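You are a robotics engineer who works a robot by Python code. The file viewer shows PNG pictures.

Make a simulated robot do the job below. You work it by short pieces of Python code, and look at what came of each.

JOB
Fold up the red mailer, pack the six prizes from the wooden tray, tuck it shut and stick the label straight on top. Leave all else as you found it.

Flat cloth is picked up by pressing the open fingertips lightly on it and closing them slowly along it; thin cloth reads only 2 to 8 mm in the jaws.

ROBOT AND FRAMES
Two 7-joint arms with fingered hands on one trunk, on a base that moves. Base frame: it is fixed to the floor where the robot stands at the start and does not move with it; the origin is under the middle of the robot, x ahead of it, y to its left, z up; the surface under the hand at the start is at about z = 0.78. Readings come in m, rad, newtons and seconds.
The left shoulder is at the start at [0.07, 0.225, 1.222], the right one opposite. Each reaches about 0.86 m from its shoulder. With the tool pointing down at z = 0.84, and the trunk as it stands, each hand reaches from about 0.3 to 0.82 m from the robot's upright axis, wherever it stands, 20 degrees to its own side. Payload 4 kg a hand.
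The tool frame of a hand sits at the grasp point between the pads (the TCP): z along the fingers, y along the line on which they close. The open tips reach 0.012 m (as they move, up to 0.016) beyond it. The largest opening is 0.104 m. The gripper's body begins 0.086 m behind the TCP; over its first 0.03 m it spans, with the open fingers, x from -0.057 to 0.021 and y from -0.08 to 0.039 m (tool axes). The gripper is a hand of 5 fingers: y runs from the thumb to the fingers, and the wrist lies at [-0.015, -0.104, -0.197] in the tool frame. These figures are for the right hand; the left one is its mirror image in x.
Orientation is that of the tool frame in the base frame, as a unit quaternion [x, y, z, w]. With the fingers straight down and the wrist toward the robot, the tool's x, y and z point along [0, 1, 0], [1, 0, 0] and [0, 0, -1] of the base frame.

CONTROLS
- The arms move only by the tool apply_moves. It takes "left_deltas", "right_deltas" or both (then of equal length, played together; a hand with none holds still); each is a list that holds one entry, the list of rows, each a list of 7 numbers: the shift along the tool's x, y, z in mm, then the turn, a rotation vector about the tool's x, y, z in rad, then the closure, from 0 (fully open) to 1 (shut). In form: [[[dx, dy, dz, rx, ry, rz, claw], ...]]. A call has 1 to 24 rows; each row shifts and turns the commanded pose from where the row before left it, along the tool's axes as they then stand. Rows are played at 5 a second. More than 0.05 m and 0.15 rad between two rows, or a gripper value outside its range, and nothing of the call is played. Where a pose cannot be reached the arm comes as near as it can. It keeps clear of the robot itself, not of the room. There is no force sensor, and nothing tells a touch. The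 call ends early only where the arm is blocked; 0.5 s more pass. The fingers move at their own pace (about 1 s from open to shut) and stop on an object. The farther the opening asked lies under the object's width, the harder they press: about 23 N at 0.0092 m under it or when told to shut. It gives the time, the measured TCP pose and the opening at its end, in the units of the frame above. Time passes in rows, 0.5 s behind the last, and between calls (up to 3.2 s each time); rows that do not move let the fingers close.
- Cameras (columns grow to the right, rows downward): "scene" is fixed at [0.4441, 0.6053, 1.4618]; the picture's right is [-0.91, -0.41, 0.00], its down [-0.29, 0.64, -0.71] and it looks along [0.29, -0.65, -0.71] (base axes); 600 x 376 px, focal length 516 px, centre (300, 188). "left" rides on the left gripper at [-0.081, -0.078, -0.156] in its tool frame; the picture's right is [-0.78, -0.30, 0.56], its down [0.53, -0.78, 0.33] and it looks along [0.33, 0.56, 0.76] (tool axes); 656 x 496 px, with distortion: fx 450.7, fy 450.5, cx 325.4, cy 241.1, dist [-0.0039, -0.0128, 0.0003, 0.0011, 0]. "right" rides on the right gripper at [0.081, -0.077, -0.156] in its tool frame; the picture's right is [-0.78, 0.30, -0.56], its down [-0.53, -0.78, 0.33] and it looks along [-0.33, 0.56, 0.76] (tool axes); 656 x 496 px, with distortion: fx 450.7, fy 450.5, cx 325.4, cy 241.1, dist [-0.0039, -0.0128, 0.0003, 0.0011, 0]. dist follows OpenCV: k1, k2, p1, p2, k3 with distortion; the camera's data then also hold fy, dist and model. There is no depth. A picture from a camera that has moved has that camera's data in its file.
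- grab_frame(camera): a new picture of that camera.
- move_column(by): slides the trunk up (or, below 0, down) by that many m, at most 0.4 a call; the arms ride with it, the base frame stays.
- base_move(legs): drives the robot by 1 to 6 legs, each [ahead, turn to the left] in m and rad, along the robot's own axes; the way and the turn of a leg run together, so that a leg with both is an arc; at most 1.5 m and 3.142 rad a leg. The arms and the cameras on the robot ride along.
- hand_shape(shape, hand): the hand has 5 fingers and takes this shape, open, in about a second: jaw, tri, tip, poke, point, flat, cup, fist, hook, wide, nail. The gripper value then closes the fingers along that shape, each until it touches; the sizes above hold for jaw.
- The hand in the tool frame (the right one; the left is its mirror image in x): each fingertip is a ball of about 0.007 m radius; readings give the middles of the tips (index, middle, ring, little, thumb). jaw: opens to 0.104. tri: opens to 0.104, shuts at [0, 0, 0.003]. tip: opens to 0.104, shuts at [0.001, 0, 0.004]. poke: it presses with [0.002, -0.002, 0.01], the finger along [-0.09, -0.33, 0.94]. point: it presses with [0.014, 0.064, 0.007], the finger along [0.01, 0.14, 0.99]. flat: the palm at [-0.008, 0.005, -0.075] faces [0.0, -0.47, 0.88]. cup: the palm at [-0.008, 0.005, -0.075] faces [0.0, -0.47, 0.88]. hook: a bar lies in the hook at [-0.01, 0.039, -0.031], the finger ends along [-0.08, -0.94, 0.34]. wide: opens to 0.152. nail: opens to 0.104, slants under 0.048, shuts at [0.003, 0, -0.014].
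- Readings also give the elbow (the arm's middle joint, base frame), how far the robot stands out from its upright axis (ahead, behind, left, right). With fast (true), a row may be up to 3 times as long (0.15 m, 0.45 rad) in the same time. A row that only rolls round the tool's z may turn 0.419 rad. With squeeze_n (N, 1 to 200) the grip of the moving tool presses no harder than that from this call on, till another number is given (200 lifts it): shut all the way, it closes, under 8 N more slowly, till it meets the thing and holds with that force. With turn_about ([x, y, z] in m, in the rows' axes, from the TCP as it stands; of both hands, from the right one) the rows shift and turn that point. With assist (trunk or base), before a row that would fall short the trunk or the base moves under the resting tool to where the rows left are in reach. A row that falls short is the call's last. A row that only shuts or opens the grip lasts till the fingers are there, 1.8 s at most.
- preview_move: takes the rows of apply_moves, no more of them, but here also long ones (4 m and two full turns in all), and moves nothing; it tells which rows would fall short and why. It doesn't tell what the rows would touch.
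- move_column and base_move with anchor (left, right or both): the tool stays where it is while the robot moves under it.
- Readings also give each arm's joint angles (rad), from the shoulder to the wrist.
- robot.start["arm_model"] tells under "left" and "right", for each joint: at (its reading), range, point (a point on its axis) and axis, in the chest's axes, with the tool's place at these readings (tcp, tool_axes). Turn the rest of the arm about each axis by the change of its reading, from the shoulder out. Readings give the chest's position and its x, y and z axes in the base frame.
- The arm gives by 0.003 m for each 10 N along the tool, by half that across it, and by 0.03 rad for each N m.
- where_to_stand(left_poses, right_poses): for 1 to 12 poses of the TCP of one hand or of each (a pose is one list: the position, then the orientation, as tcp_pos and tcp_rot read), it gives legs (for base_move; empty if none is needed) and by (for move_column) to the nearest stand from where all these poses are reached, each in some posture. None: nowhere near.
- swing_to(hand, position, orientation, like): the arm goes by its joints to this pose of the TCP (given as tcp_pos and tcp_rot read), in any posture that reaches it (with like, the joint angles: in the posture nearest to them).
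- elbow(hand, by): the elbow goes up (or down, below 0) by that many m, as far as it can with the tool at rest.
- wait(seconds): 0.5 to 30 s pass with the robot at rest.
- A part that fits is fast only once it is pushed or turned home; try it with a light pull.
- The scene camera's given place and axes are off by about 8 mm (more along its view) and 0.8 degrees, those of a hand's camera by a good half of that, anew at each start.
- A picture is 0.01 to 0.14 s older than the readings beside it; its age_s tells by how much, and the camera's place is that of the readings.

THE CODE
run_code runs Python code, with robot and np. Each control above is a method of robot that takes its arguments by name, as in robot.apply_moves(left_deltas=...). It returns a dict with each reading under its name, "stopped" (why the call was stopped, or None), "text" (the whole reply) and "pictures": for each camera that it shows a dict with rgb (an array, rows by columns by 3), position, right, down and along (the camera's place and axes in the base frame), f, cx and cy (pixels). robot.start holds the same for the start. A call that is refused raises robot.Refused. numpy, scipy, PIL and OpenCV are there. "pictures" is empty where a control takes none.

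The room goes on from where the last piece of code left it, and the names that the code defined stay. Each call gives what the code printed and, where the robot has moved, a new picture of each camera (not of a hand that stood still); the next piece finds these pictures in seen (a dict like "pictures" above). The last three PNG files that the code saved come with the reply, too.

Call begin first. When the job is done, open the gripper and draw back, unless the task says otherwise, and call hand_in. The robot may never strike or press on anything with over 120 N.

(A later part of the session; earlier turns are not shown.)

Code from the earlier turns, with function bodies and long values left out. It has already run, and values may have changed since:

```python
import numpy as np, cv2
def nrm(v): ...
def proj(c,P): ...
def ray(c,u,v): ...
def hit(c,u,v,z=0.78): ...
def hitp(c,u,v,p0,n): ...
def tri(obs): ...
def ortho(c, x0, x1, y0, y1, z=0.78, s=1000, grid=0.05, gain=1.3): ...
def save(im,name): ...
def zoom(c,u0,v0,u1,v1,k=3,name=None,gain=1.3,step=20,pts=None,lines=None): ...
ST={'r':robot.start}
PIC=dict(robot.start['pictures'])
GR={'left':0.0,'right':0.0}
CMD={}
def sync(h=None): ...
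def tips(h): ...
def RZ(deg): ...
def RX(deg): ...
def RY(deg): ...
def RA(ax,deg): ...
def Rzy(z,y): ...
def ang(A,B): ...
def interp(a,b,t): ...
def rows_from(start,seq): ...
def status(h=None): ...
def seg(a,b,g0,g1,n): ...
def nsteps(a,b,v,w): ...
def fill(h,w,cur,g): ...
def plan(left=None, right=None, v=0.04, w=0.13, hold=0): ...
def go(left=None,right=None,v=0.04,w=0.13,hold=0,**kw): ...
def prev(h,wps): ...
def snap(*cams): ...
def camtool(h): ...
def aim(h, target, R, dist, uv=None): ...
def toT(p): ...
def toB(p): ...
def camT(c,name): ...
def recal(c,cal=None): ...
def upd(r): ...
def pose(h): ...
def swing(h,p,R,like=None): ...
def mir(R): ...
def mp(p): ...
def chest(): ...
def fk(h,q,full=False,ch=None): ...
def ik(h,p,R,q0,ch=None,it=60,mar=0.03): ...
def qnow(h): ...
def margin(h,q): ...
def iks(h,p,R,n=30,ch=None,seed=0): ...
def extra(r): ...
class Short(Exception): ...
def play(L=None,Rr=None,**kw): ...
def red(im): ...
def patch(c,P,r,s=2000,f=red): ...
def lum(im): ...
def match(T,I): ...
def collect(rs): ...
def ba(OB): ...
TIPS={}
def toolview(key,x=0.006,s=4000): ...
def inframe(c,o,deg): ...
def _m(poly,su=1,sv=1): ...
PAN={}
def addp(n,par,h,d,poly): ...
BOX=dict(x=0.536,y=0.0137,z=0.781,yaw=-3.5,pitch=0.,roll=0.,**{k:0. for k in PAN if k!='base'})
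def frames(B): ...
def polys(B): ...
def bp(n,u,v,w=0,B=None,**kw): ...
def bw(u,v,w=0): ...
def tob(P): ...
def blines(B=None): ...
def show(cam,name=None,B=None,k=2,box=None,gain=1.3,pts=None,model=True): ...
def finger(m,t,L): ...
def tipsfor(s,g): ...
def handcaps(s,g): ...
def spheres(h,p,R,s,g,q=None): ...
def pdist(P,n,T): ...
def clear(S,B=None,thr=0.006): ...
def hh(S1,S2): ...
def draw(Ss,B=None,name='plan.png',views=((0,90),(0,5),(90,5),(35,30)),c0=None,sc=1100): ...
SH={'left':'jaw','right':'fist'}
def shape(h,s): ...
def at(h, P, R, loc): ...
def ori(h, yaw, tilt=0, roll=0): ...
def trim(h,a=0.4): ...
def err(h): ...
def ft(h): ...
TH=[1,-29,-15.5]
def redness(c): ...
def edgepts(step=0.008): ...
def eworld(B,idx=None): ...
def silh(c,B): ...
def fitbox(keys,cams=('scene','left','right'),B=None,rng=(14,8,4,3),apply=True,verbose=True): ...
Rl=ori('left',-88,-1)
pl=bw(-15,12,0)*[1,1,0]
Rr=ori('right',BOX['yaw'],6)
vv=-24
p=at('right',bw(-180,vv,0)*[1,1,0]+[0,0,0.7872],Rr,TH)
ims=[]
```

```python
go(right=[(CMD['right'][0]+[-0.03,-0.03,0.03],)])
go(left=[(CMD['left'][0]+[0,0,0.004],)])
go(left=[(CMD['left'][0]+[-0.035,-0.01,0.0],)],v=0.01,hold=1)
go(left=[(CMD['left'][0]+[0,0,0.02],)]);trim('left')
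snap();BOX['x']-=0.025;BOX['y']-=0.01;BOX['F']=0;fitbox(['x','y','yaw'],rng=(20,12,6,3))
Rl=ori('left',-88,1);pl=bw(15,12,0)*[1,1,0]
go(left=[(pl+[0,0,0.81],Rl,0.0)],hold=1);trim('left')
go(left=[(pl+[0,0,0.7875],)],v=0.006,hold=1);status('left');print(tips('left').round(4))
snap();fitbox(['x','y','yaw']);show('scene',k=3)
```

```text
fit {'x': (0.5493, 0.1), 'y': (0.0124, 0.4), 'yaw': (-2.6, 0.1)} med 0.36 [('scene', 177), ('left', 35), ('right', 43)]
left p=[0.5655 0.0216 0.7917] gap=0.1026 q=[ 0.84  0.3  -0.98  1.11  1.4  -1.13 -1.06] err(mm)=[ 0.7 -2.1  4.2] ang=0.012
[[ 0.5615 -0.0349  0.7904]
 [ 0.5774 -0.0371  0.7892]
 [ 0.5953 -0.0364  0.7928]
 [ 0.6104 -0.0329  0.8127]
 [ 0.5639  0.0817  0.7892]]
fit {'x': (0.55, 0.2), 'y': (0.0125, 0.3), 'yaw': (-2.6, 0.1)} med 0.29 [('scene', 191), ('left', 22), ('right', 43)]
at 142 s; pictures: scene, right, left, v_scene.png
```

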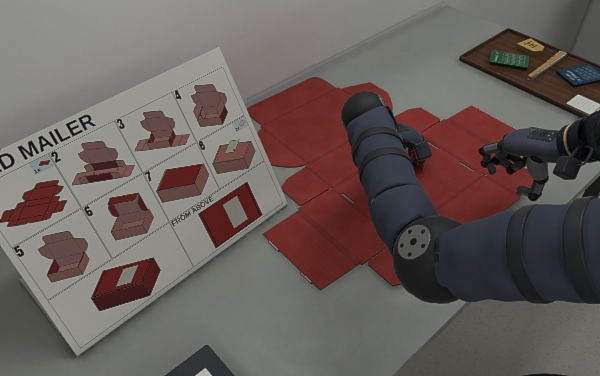

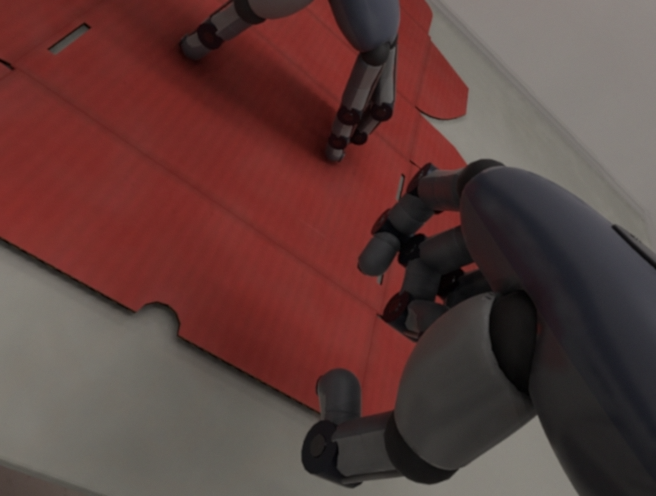

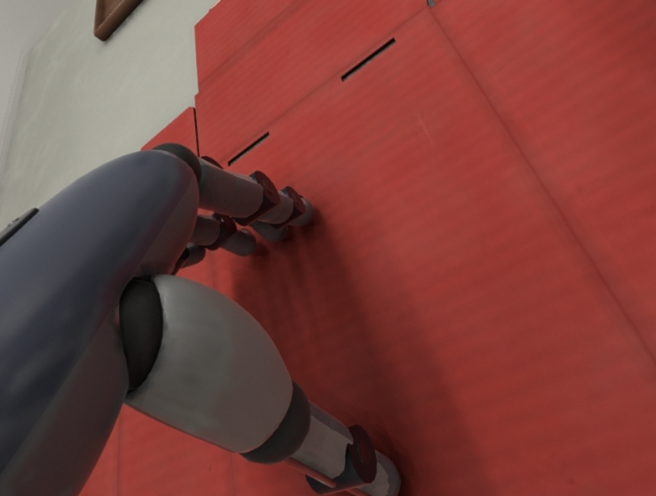

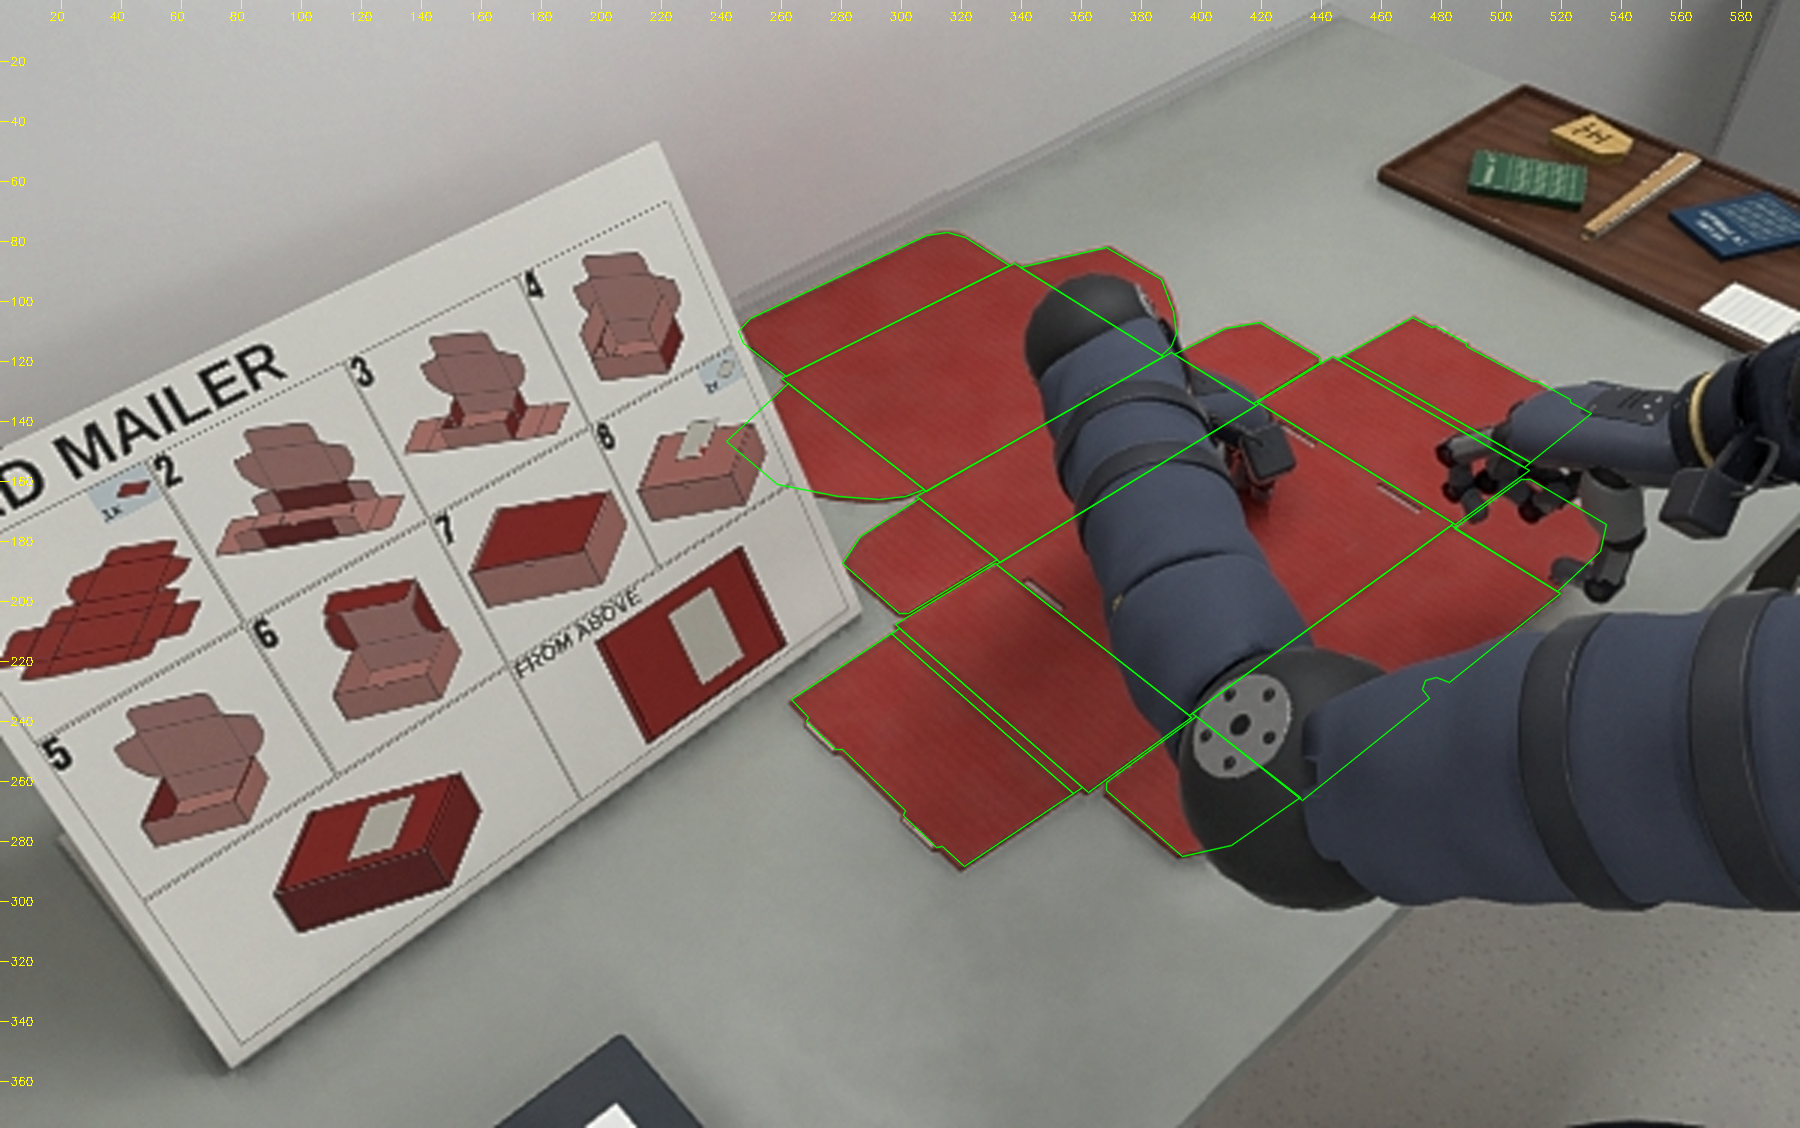

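```python
go(left=[(CMD['left'][0]+[-0.02,0,0.0],)],v=0.005,hold=1);status('left');print(tips('left').round(4))
snap();fitbox(['x','y','yaw'],B={**BOX,'x':BOX['x']-0.01},rng=(20,12,6,3));
```

```text
left p=[0.5475 0.0216 0.7917] gap=0.1025 q=[ 0.81  0.34 -0.99  1.22  1.37 -1.11 -0.99] err(mm)=[ 2.6 -2.1  4.2] ang=0.015
[[ 0.5436 -0.035   0.7904]
 [ 0.5609 -0.039   0.7896]
 [ 0.5774 -0.0364  0.793 ]
 [ 0.5923 -0.0329  0.813 ]
 [ 0.5453  0.0804  0.7873]]
fit {'x': (0.5476, 0.2), 'y': (0.0115, 0.4), 'yaw': (-2.4, 0.1)} med 0.31 [('scene', 183), ('left', 21), ('right', 47)]
at 143 s; pictures: scene, left
```

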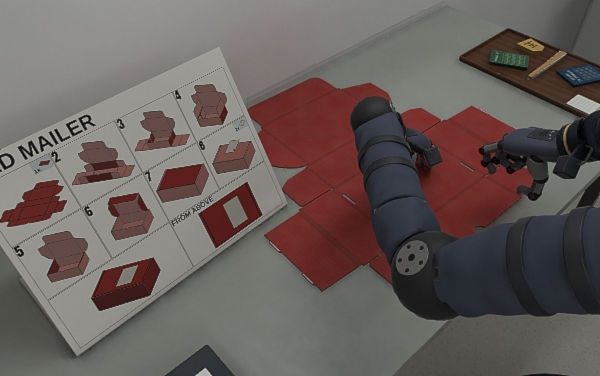

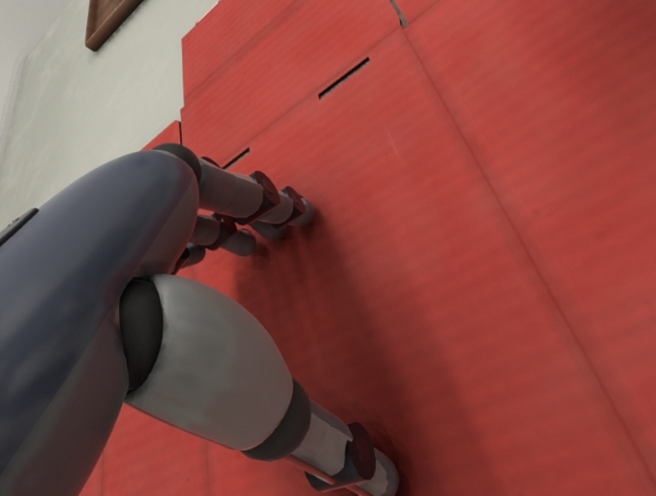

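```python
go(left=[(CMD['left'][0]+[0,0,0.025],)]);trim('left')
shape('left','wide');print(ft('left').tolist())
TIPS['wide',0]=np.array(ST['r']['left_fingertips'])*[-1,1,1]
Rl=ori('left',-90,0);pl=bw(15,0,0)*[1,1,0]
go(left=[(pl+[0,0,0.80],Rl,0.0)],hold=1);trim('left');print(tips('left').round(4))
```

```text
[[-6.1, 81.6, -13.5], [11.4, 82.2, -12.0], [28.0, 78.8, -13.2], [43.3, 74.1, -33.8], [-3.5, -82.8, -14.9]]
[[ 0.5567 -0.07    0.8147]
 [ 0.5731 -0.0709  0.8142]
 [ 0.5906 -0.0721  0.8183]
 [ 0.6072 -0.0643  0.837 ]
 [ 0.5628  0.096   0.8171]]
at 146 s; pictures: scene, left
```

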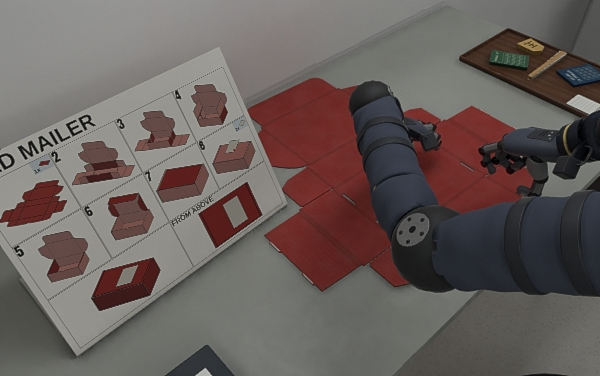

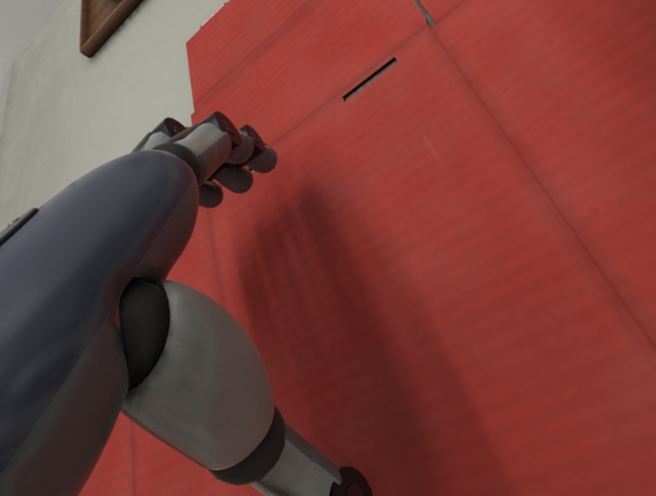

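```python
go(left=[(pl+[0,0,0.7705],ori('left',-90,0.5))],v=0.01,hold=1);status('left');print(tips('left').round(4))
go(left=[(CMD['left'][0]+[-0.03,-0.005,0.0],)],v=0.005,hold=1);status('left');print(tips('left').round(4))
snap();fitbox(['x','y','yaw'],B={**BOX,'x':BOX['x']-0.015},rng=(20,12,6,3));
```

```text
left p=[0.5641 0.0101 0.7753] gap=0.1520 q=[ 0.85  0.25 -1.02  1.04  1.4  -1.11 -1.1 ] err(mm)=[ 1.5 -0.8  4.8] ang=0.006
[[ 0.5582 -0.0713  0.7899]
 [ 0.5756 -0.0744  0.7903]
 [ 0.5921 -0.0734  0.7935]
 [ 0.6087 -0.0654  0.8121]
 [ 0.5638  0.0943  0.7902]]
left p=[0.5346 0.0032 0.7758] gap=0.1520 q=[ 0.79  0.31 -1.03  1.21  1.35 -1.09 -1.  ] err(mm)=[ 2.  -2.7  5.3] ang=0.014
[[ 0.529  -0.0782  0.7908]
 [ 0.5455 -0.0799  0.7914]
 [ 0.5628 -0.0801  0.7946]
 [ 0.5794 -0.0725  0.8134]
 [ 0.5339  0.0874  0.7903]]
fit {'x': (0.5439, 0.2), 'y': (0.0112, 0.4), 'yaw': (-2.0, 0.1)} med 0.27 [('scene', 187), ('left', 18), ('right', 44)]
at 149 s; pictures: scene, left
```

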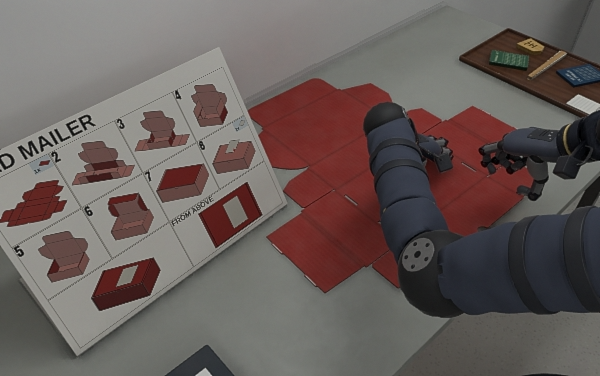

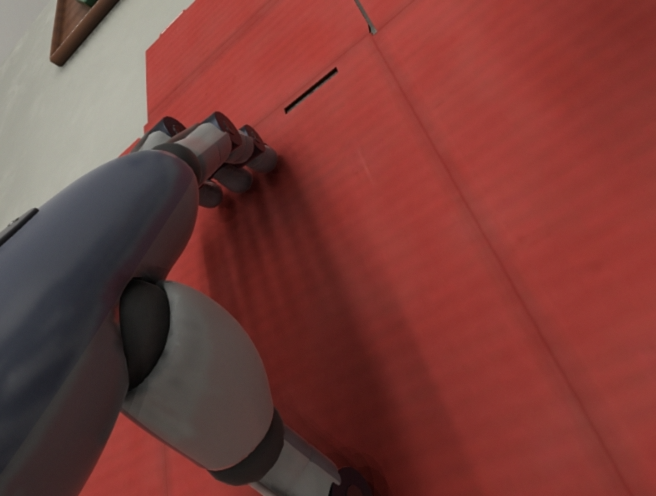

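```python
go(left=[(CMD['left'][0]+[0,0,0.02],)]);trim('left')
Rl=ori('left',-88,0.5);pl=bw(48,10,0)*[1,1,0]
go(left=[(pl+[0,0,0.79],Rl)]);go(left=[(pl+[0,0,0.768],)],v=0.008,hold=1);status('left')
Rr=ori('right',BOX['yaw'],6);vv=-24
def polar(n,r,psi,t):
    # ball centre at radius r (mm) and angle psi about the hinge of panel n, t along the hinge
    p=PAN[n];R,o=frames(BOX)[p['par']];d=p['d'];a=np.array([abs(d[1]),abs(d[0]),0])
    return o+R@(p['h']+(d*r*np.cos(np.radians(psi))+np.array([0,0,1])*r*np.sin(np.radians(psi))+a*t)/1000)
path=[(87.3-5-0.22*(psi-5),psi) for psi in (4.6,8,12,16,20,25,30,35,40,45,50,55,60)]
SL=spheres('left',*CMD['left'],'wide',0,qnow('left'))
for r_,psi in path[::3]: print(psi,hh(spheres('right',at('right',polar('F',r_,psi,vv),Rr,TH),Rr,'nail',0.58),SL))
snap();fitbox(['x','y','yaw'])
```

```text
left p=[0.5925 0.0183 0.7744] gap=0.1519 q=[ 0.9   0.19 -0.97  0.86  1.41 -1.12 -1.19] err(mm)=[ 0.3 -1.2  6.4] ang=0.006
4.6 (104, 'f0', 'palm')
16 (96, 'palm', 'cam')
30 (85, 'palm', 'cam')
45 (73, 'f0', 'palm')
60 (59, 'f0', 'palm')
fit {'x': (0.5441, 0.3), 'y': (0.0104, 0.4), 'yaw': (-1.9, 0.1)} med 0.28 [('scene', 187), ('left', 17), ('right', 44)]
at 151 s; pictures: scene, left
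```

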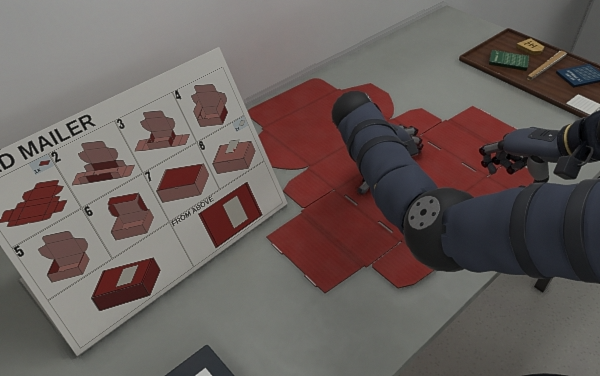

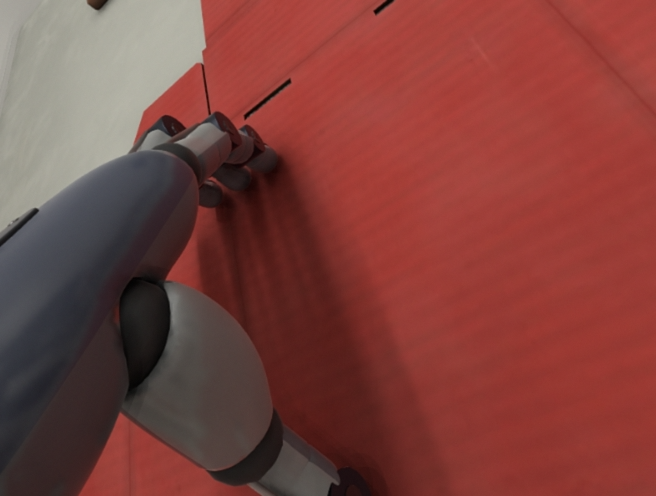

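```python
p0=at('right',bw(-180,vv,0)*[1,1,0]+[0,0,0.7872],Rr,TH)
go(right=[(p0+[0,0,0.02],Rr)]);trim('right');go(right=[(p0,)],v=0.008)
go(right=[(at('right',bw(-170,vv,0)*[1,1,0]+[0,0,0.7872],Rr,TH),Rr)],v=0.004)
W=[(at('right',polar('F',r_,psi,vv),Rr,TH),Rr) for r_,psi in path]
go(right=W,v=0.006);print(err('right'),tob(tips('right')[4]).round(1),ft('right')[[0,4]].tolist())
snap();fitbox(['x','y','yaw','F'],B={**BOX,'F':52,'x':BOX['x']+0.008});show('right');show('scene',k=3)
```

```text
[-2.6 -0.  -1.2] [-120.6  -23.9   58.8] [[1.6, 29.5, -13.1], [1.3, -30.1, -14.7]]
fit {'x': (0.5701, 0.3), 'y': (0.0094, 0.4), 'yaw': (-1.5, 0.1), 'F': (43.2, 0.4)} med 0.33 [('scene', 169), ('left', 21), ('right', 51)]
at 160 s; pictures: scene, right, v_right.png, v_scene.png
```

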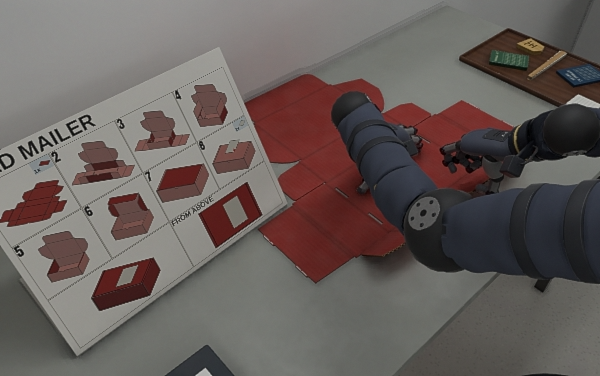

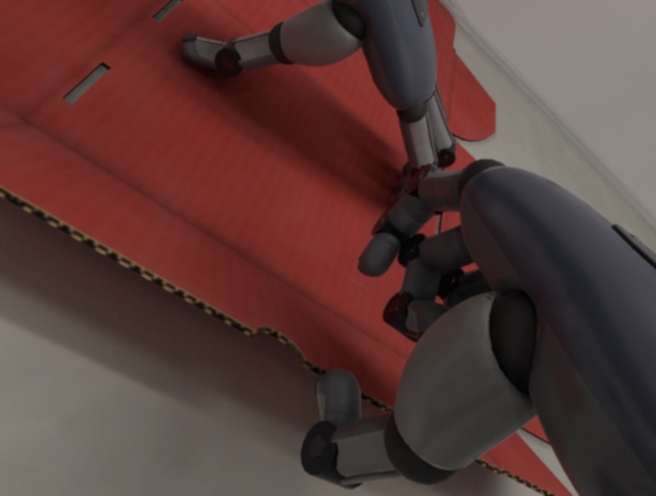

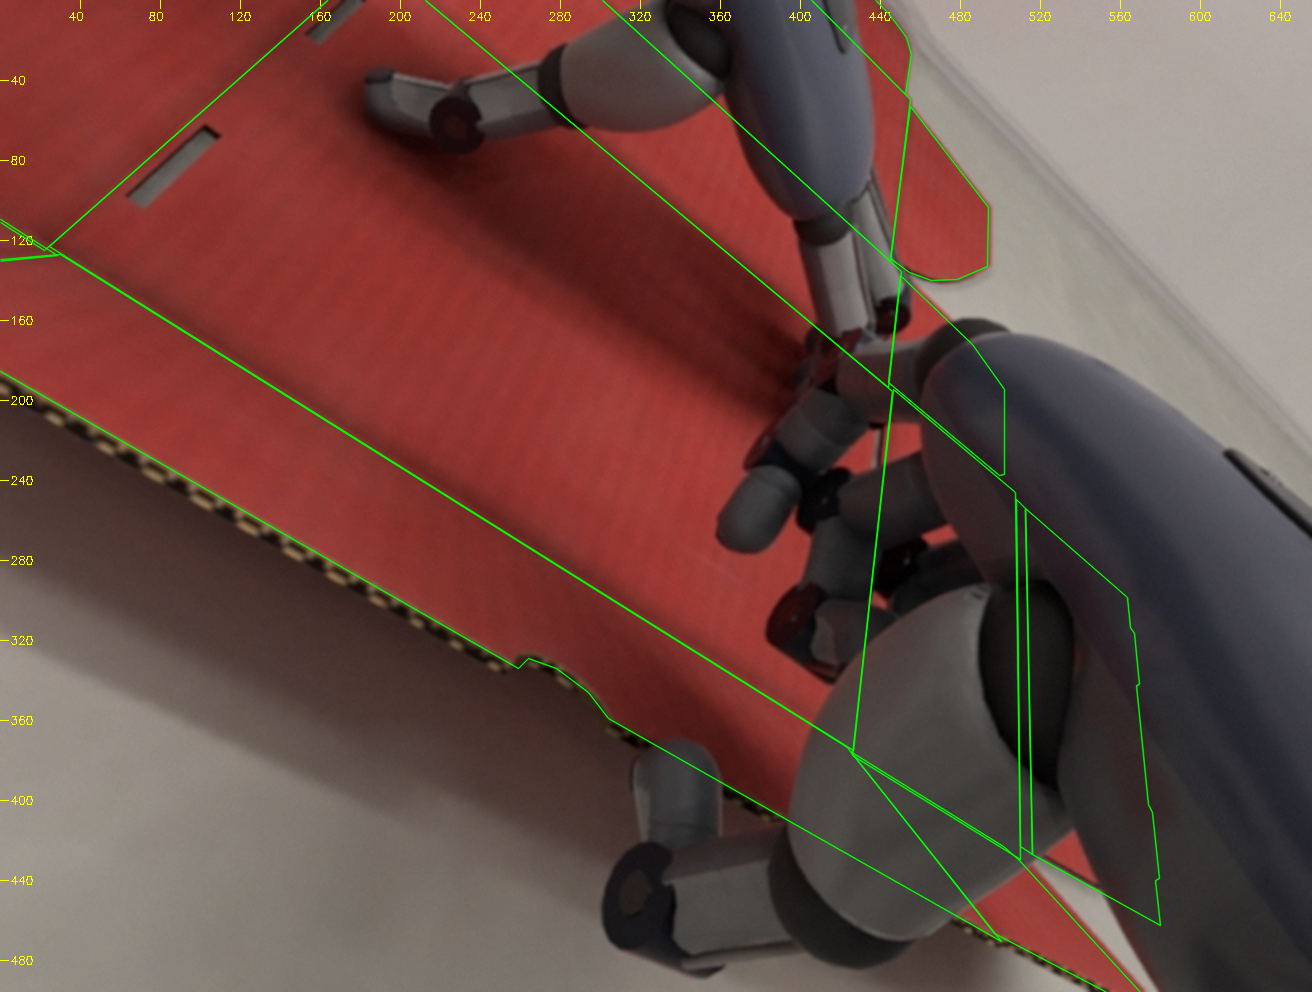

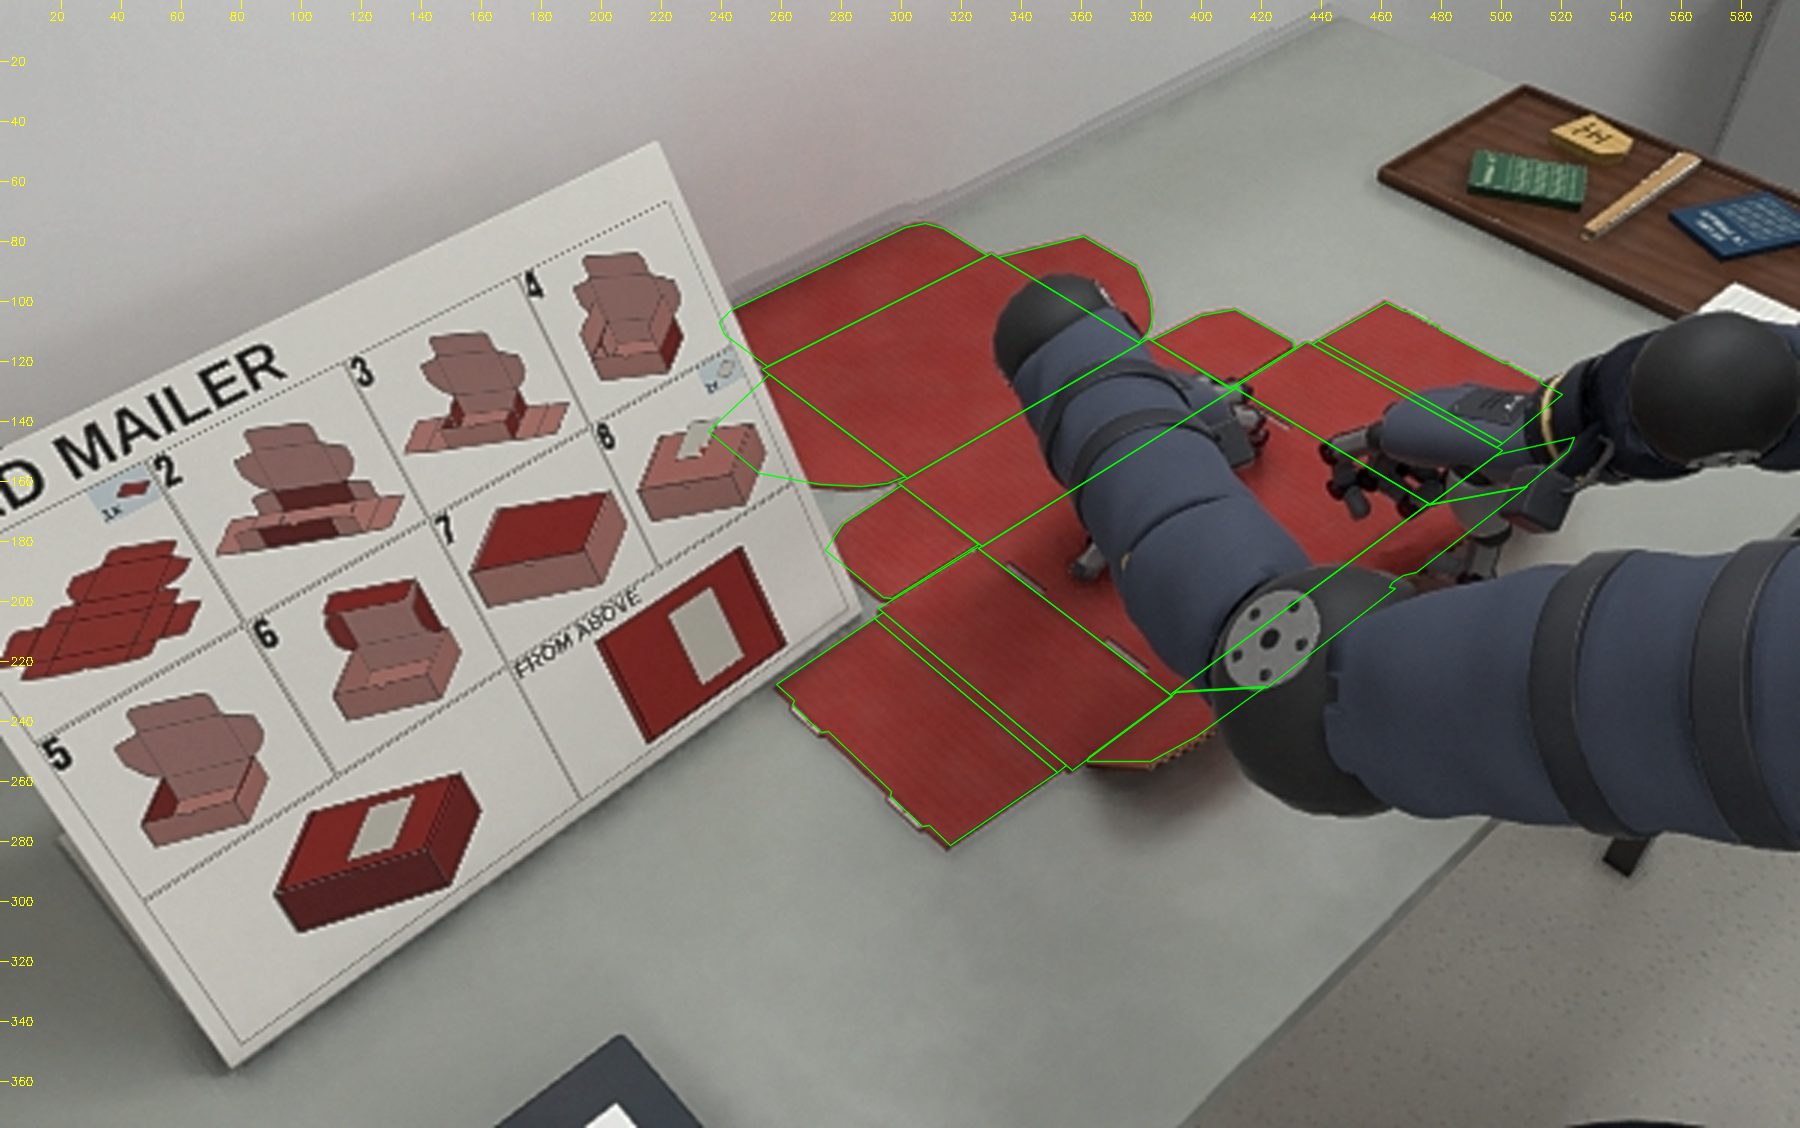

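```python
print(tob(tips('right')[4]))
SL=spheres('left',*pose('left'),'wide',0,qnow('left'))
W=[]
for th,s,n,tl in [(50,85.5,2.5,6),(60,85,4,6),(70,84,5.5,8),(80,82.5,7.5,10),(88,78,9,13),(95,72,9.5,16)]:
    R=ori('right',BOX['yaw'],tl);P=bp('F',-82-s,vv,-n,F=th);p=at('right',P,R,TH);W.append((p,R))
    S=spheres('right',p,R,'nail',0.58);print(th,tob(P).round(1),hh(S,SL),clear(S,{**BOX,'F':th}))
```

```text
[-146.8542  -22.7156   58.8009]
50 [-138.9  -24.    63.9] (55, 'f0', 'palm') [('F', 'th', -4)]
60 [-128.   -24.    71.6] (47, 'f0', 'palm') [('F', 'th', -3)]
70 [-115.9  -24.    77.1] (42, 'f0', 'palm') [('F', 'th', -3)]
80 [-103.7  -24.    79.9] (33, 'f0', 'palm') [('F', 'th', -1)]
88 [-93.7 -24.   77.6] (26, 'f0', 'palm') [('F', 'th', 0)]
95 [-85.2 -24.   72.6] (19, 'f0', 'palm') [('F', 'th', 1)]
at 160 s; pictures: none, as the robot has not moved
```

```python
go(right=W,v=0.006,hold=1);print(err('right'),tob(tips('right')[4]).round(1),ft('right')[[0,4]].tolist())
snap();fitbox(['x','y','yaw','F'],B={**BOX,'F':92});show('right');
```

```text
[-0.5 -1.6  0.6] [-86.4 -25.4  72.2] [[1.6, 29.5, -13.1], [1.3, -30.1, -14.7]]
fit {'x': (0.5717, 0.1), 'y': (0.009, 0.4), 'yaw': (-1.4, 0.1), 'F': (92.6, 0.6)} med 0.21 [('scene', 185), ('left', 10), ('right', 72)]
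at 163 s; pictures: scene, right, v_right.png
```

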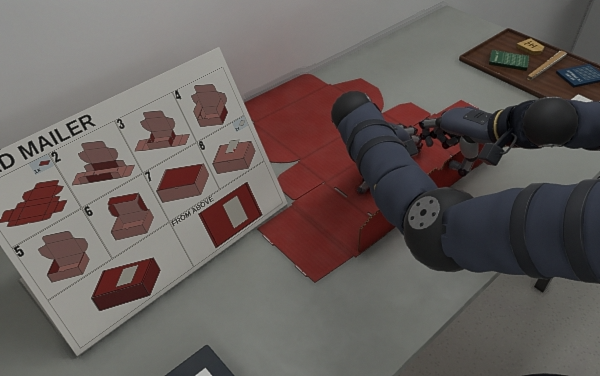

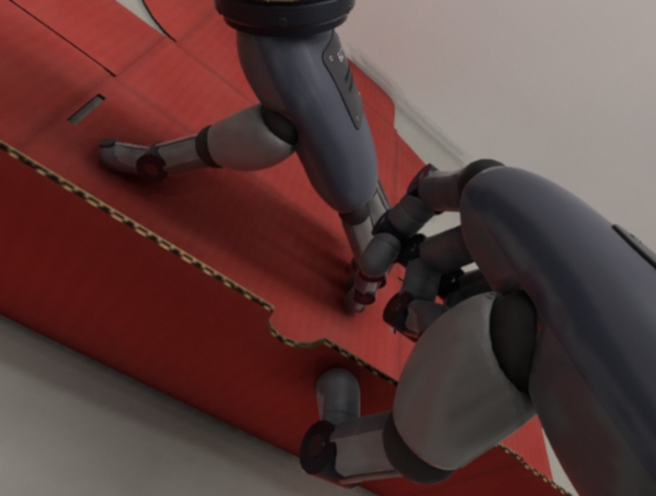

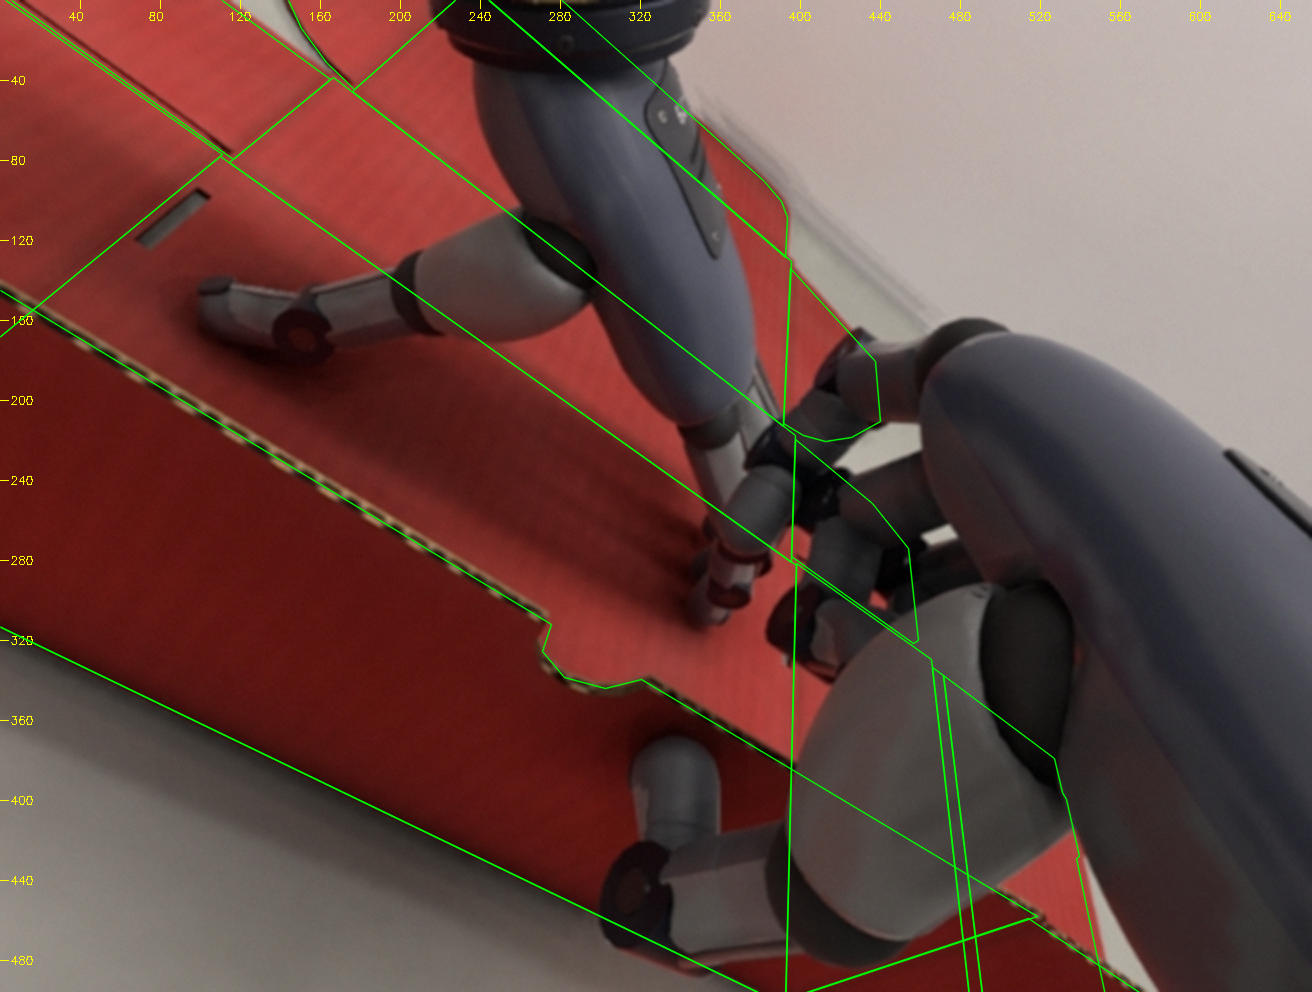

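```python
W=[]
for th,s,n in [(85,72,9.5),(70,72,9.5),(55,72,9.5)]:
    R=ori('right',BOX['yaw'],10);W.append((at('right',bp('F',-82-s,vv,-n,F=th),R,TH),R))
go(right=W,v=0.008,hold=1)
snap();fitbox(['x','y','yaw','F'],B={**BOX,'F':62},rng=(25,14,8,4,3));show('right');
```

```text
fit {'x': (0.5726, 0.3), 'y': (0.0085, 0.4), 'yaw': (-1.3, 0.1), 'F': (57.7, 1.2)} med 0.29 [('scene', 165), ('left', 22), ('right', 36)]
at 165 s; pictures: scene, right, v_right.png
```

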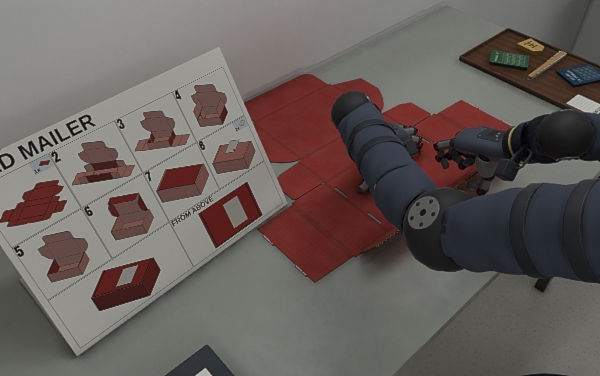

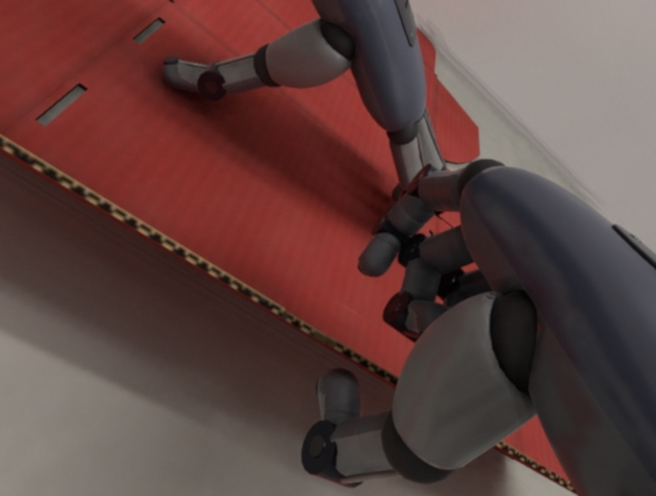

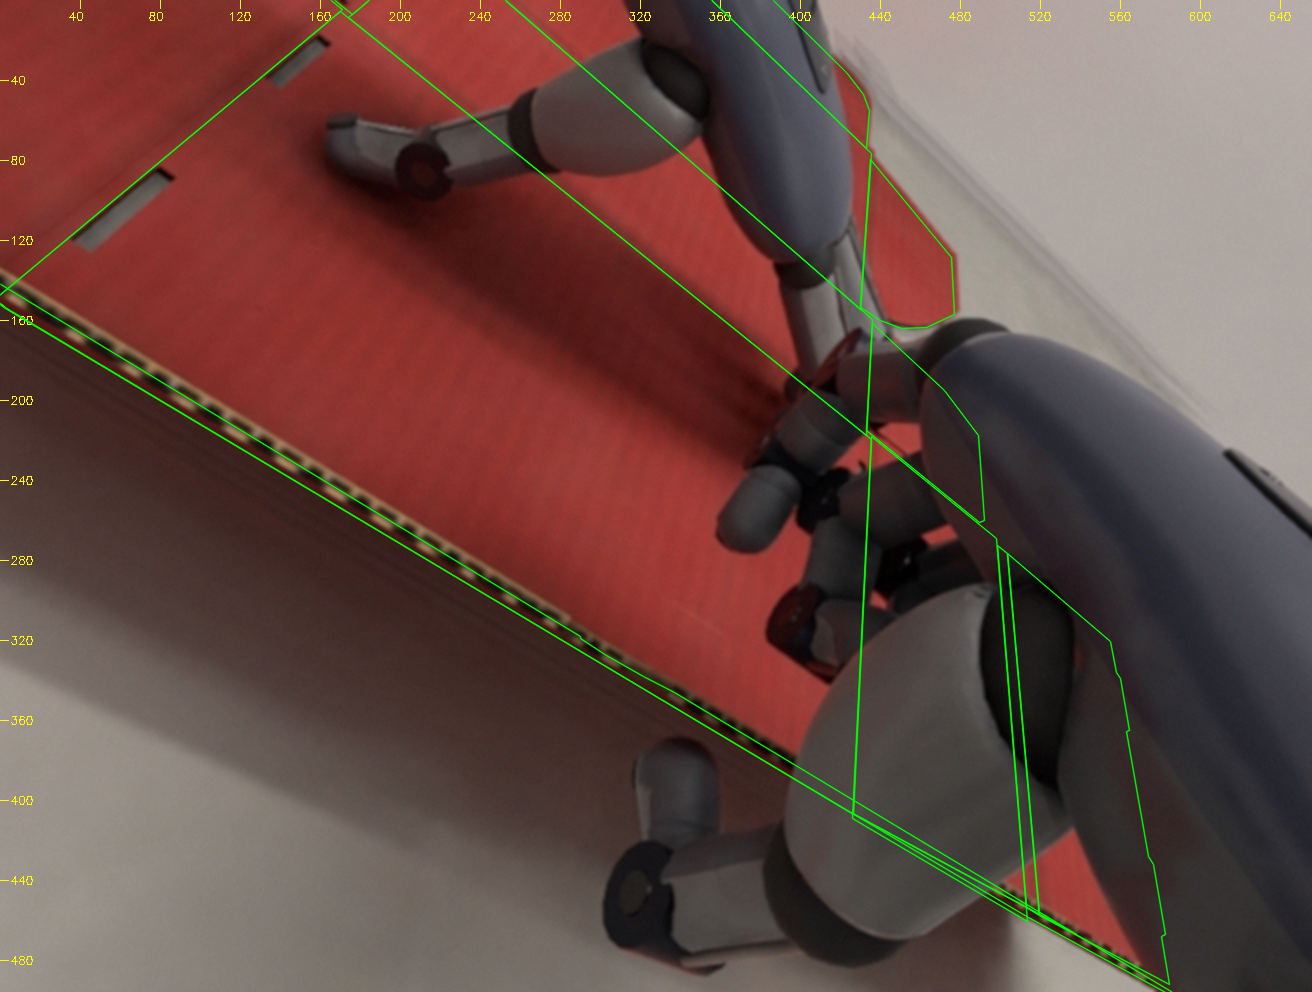

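```python
go(right=[(CMD['right'][0]+[-0.03,0,0.005],),(CMD['right'][0]+[-0.03,-0.06,0.06],ori('right',20,15))],v=0.015,hold=1);trim('right')
snap();fitbox(['x','y','yaw','F'])
upd(robot.wait(seconds=20));snap();fitbox(['x','y','yaw','F']);show('right');
```

```text
fit {'x': (0.5724, 0.2), 'y': (0.01, 0.5), 'yaw': (-1.3, 0.1), 'F': (56.3, 0.7)} med 0.52 [('scene', 165), ('left', 20), ('right', 66)]
fit {'x': (0.5723, 0.2), 'y': (0.0099, 0.5), 'yaw': (-1.3, 0.1), 'F': (56.1, 0.7)} med 0.53 [('scene', 165), ('left', 21), ('right', 70)]
at 187 s; pictures: scene, right, v_right.png
```

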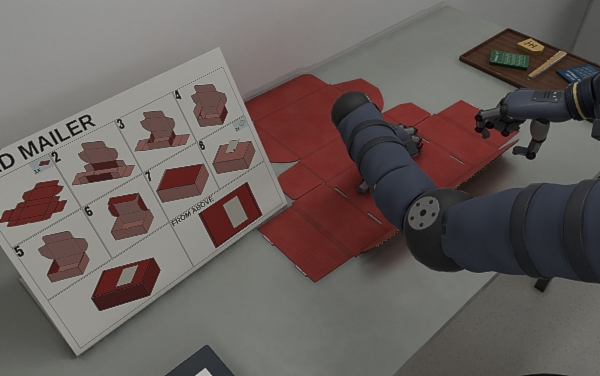

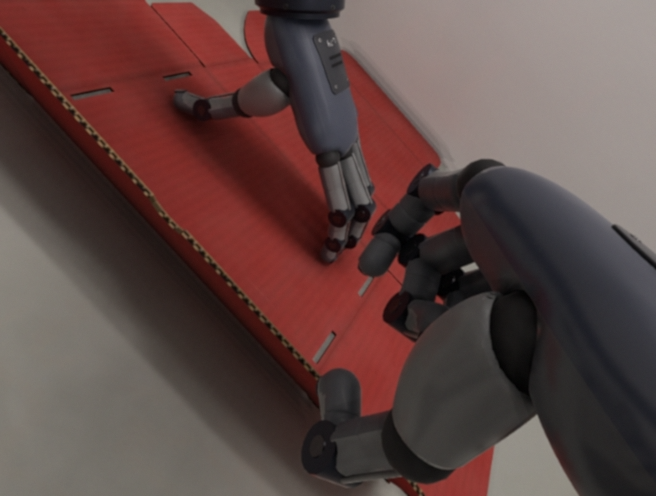

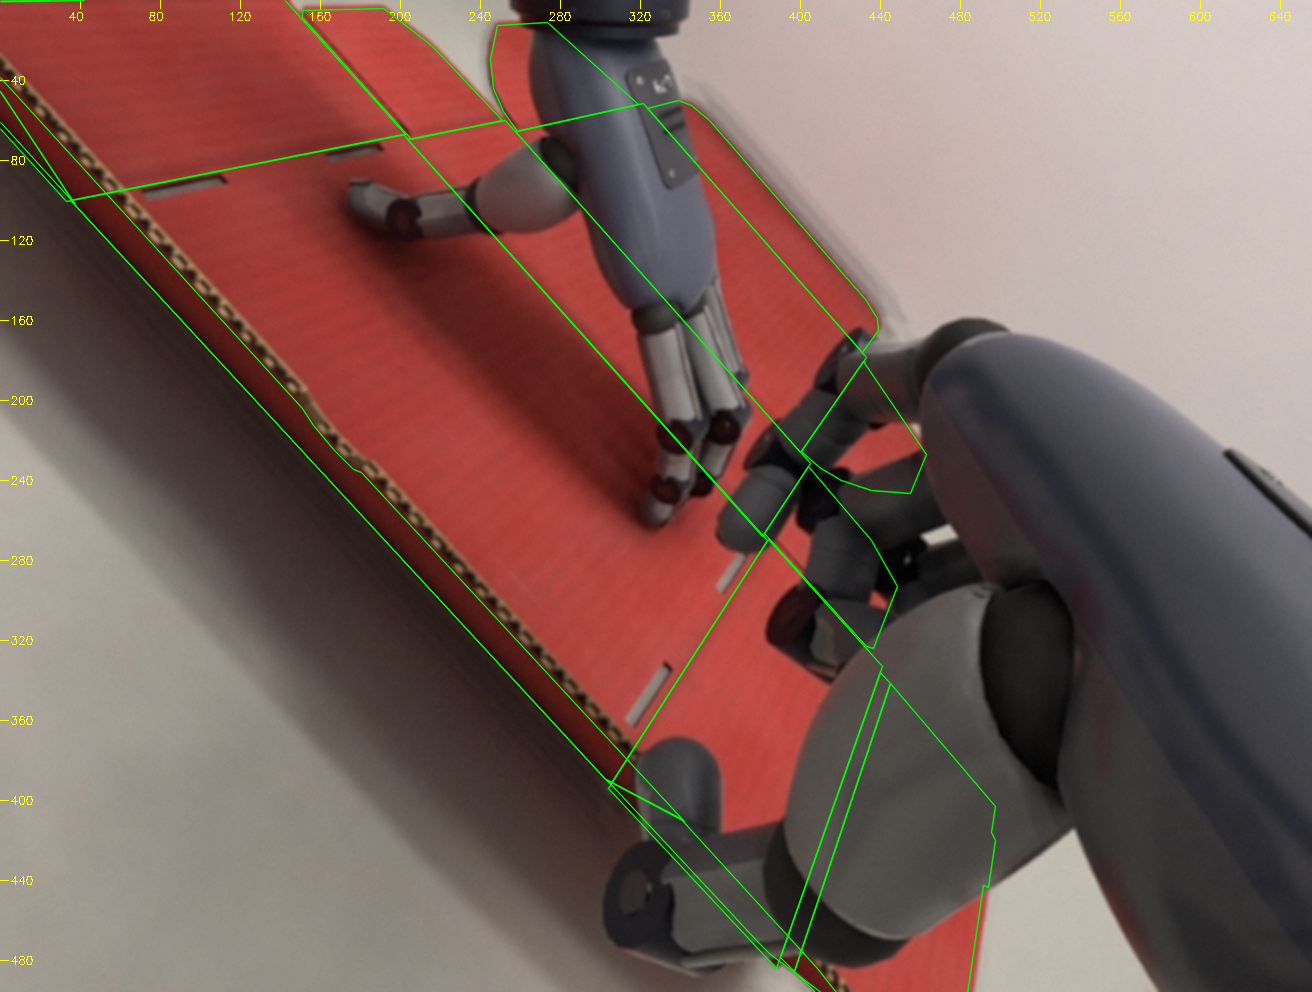

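```python
def thumbfold(angs,vv,s=68,tl=12,chk=True):
    W=[];SL=spheres('left',*pose('left'),SH['left'],GR['left'],qnow('left'))
    for th in angs:
        R=ori('right',BOX['yaw'],tl);P=bp('F',-82-s,vv,-9,F=th);p=at('right',P,R,TH);W.append((p,R))
        if chk:
            S=spheres('right',p,R,'nail',0.58);print(th,tob(P).round(1),hh(S,SL),clear(S,{**BOX,'F':max(th,BOX['F'])}),clear(SL,{**BOX,'F':th})[-1:])
    return W
W=thumbfold([45,60,75,90,105,118,128],-100)
print(prev('right',W).split('\n')[0])
```

```text
45 [-136.4 -100.    41.7] (78, 'f0', 'f0') [('F', 'f1', 6)] [('table', 'f2', 3)]
60 [-123.8 -100.    54.4] (72, 'f0', 'f0') [('F', 'th', 1)] [('table', 'f2', 3)]
75 [-108.3 -100.    63.4] (64, 'f0', 'f0') [('F', 'th', 0)] [('table', 'f2', 3)]
90 [ -91. -100.   68.] (55, 'f0', 'f0') [('F', 'th', 0)] [('table', 'f2', 3)]
105 [ -73.1 -100.    68. ] (47, 'f0', 'f0') [('F', 'th', 0)] [('table', 'f2', 3)]
118 [ -58.  -100.    64.3] (39, 'f0', 'f1') [('F', 'th', 0)] [('table', 'f2', 3)]
128 [ -47.2 -100.    59.1] (31, 'f0', 'f1') [('F', 'th', 0)] [('table', 'f2', 3)]
every row is in reach
at 187 s; pictures: scene
```

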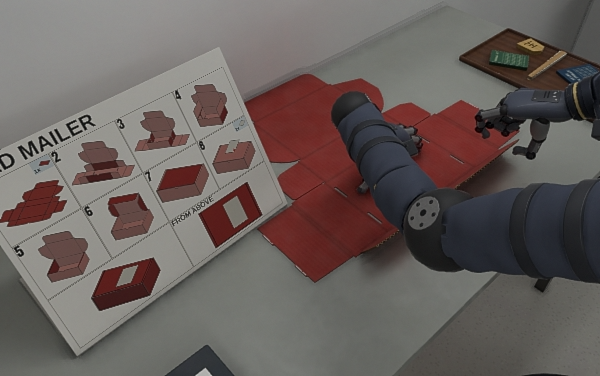

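```python
W=thumbfold([45,60,75,90,105,118,128],-100,s=71,chk=False)
go(right=[(W[0][0]+[-0.012,0,0.05],W[0][1]),(W[0][0]+[-0.012,0,0.003],)],v=0.02);trim('right')
go(right=W,v=0.008,hold=1);print(err('right'))
snap();fitbox(['x','y','yaw','F'],B={**BOX,'F':126},apply=False);show('right','a.png',B={**BOX,'F':126})
go(right=W[2:-1][::-1],v=0.01);go(right=[(CMD['right'][0]+[-0.02,-0.02,0.07],ori('right',20,15))],v=0.02,hold=1)
snap();fitbox(['x','y','yaw','F'],B={**BOX,'F':88});show('right');
```

```text
[-0.9 -1.2  1.5]
fit {'x': (0.5727, 0.2), 'y': (0.0067, 0.4), 'yaw': (-0.9, 0.1), 'F': (62.7, 0.3)} med 0.42 [('scene', 272), ('left', 16), ('right', 54)]
fit {'x': (0.5738, 0.3), 'y': (0.0078, 0.5), 'yaw': (-0.9, 0.1), 'F': (615.3, 11.9)} med 0.62 [('scene', 175), ('left', 21), ('right', 67)]
at 197 s; pictures: scene, right, a.png, v_right.png
```

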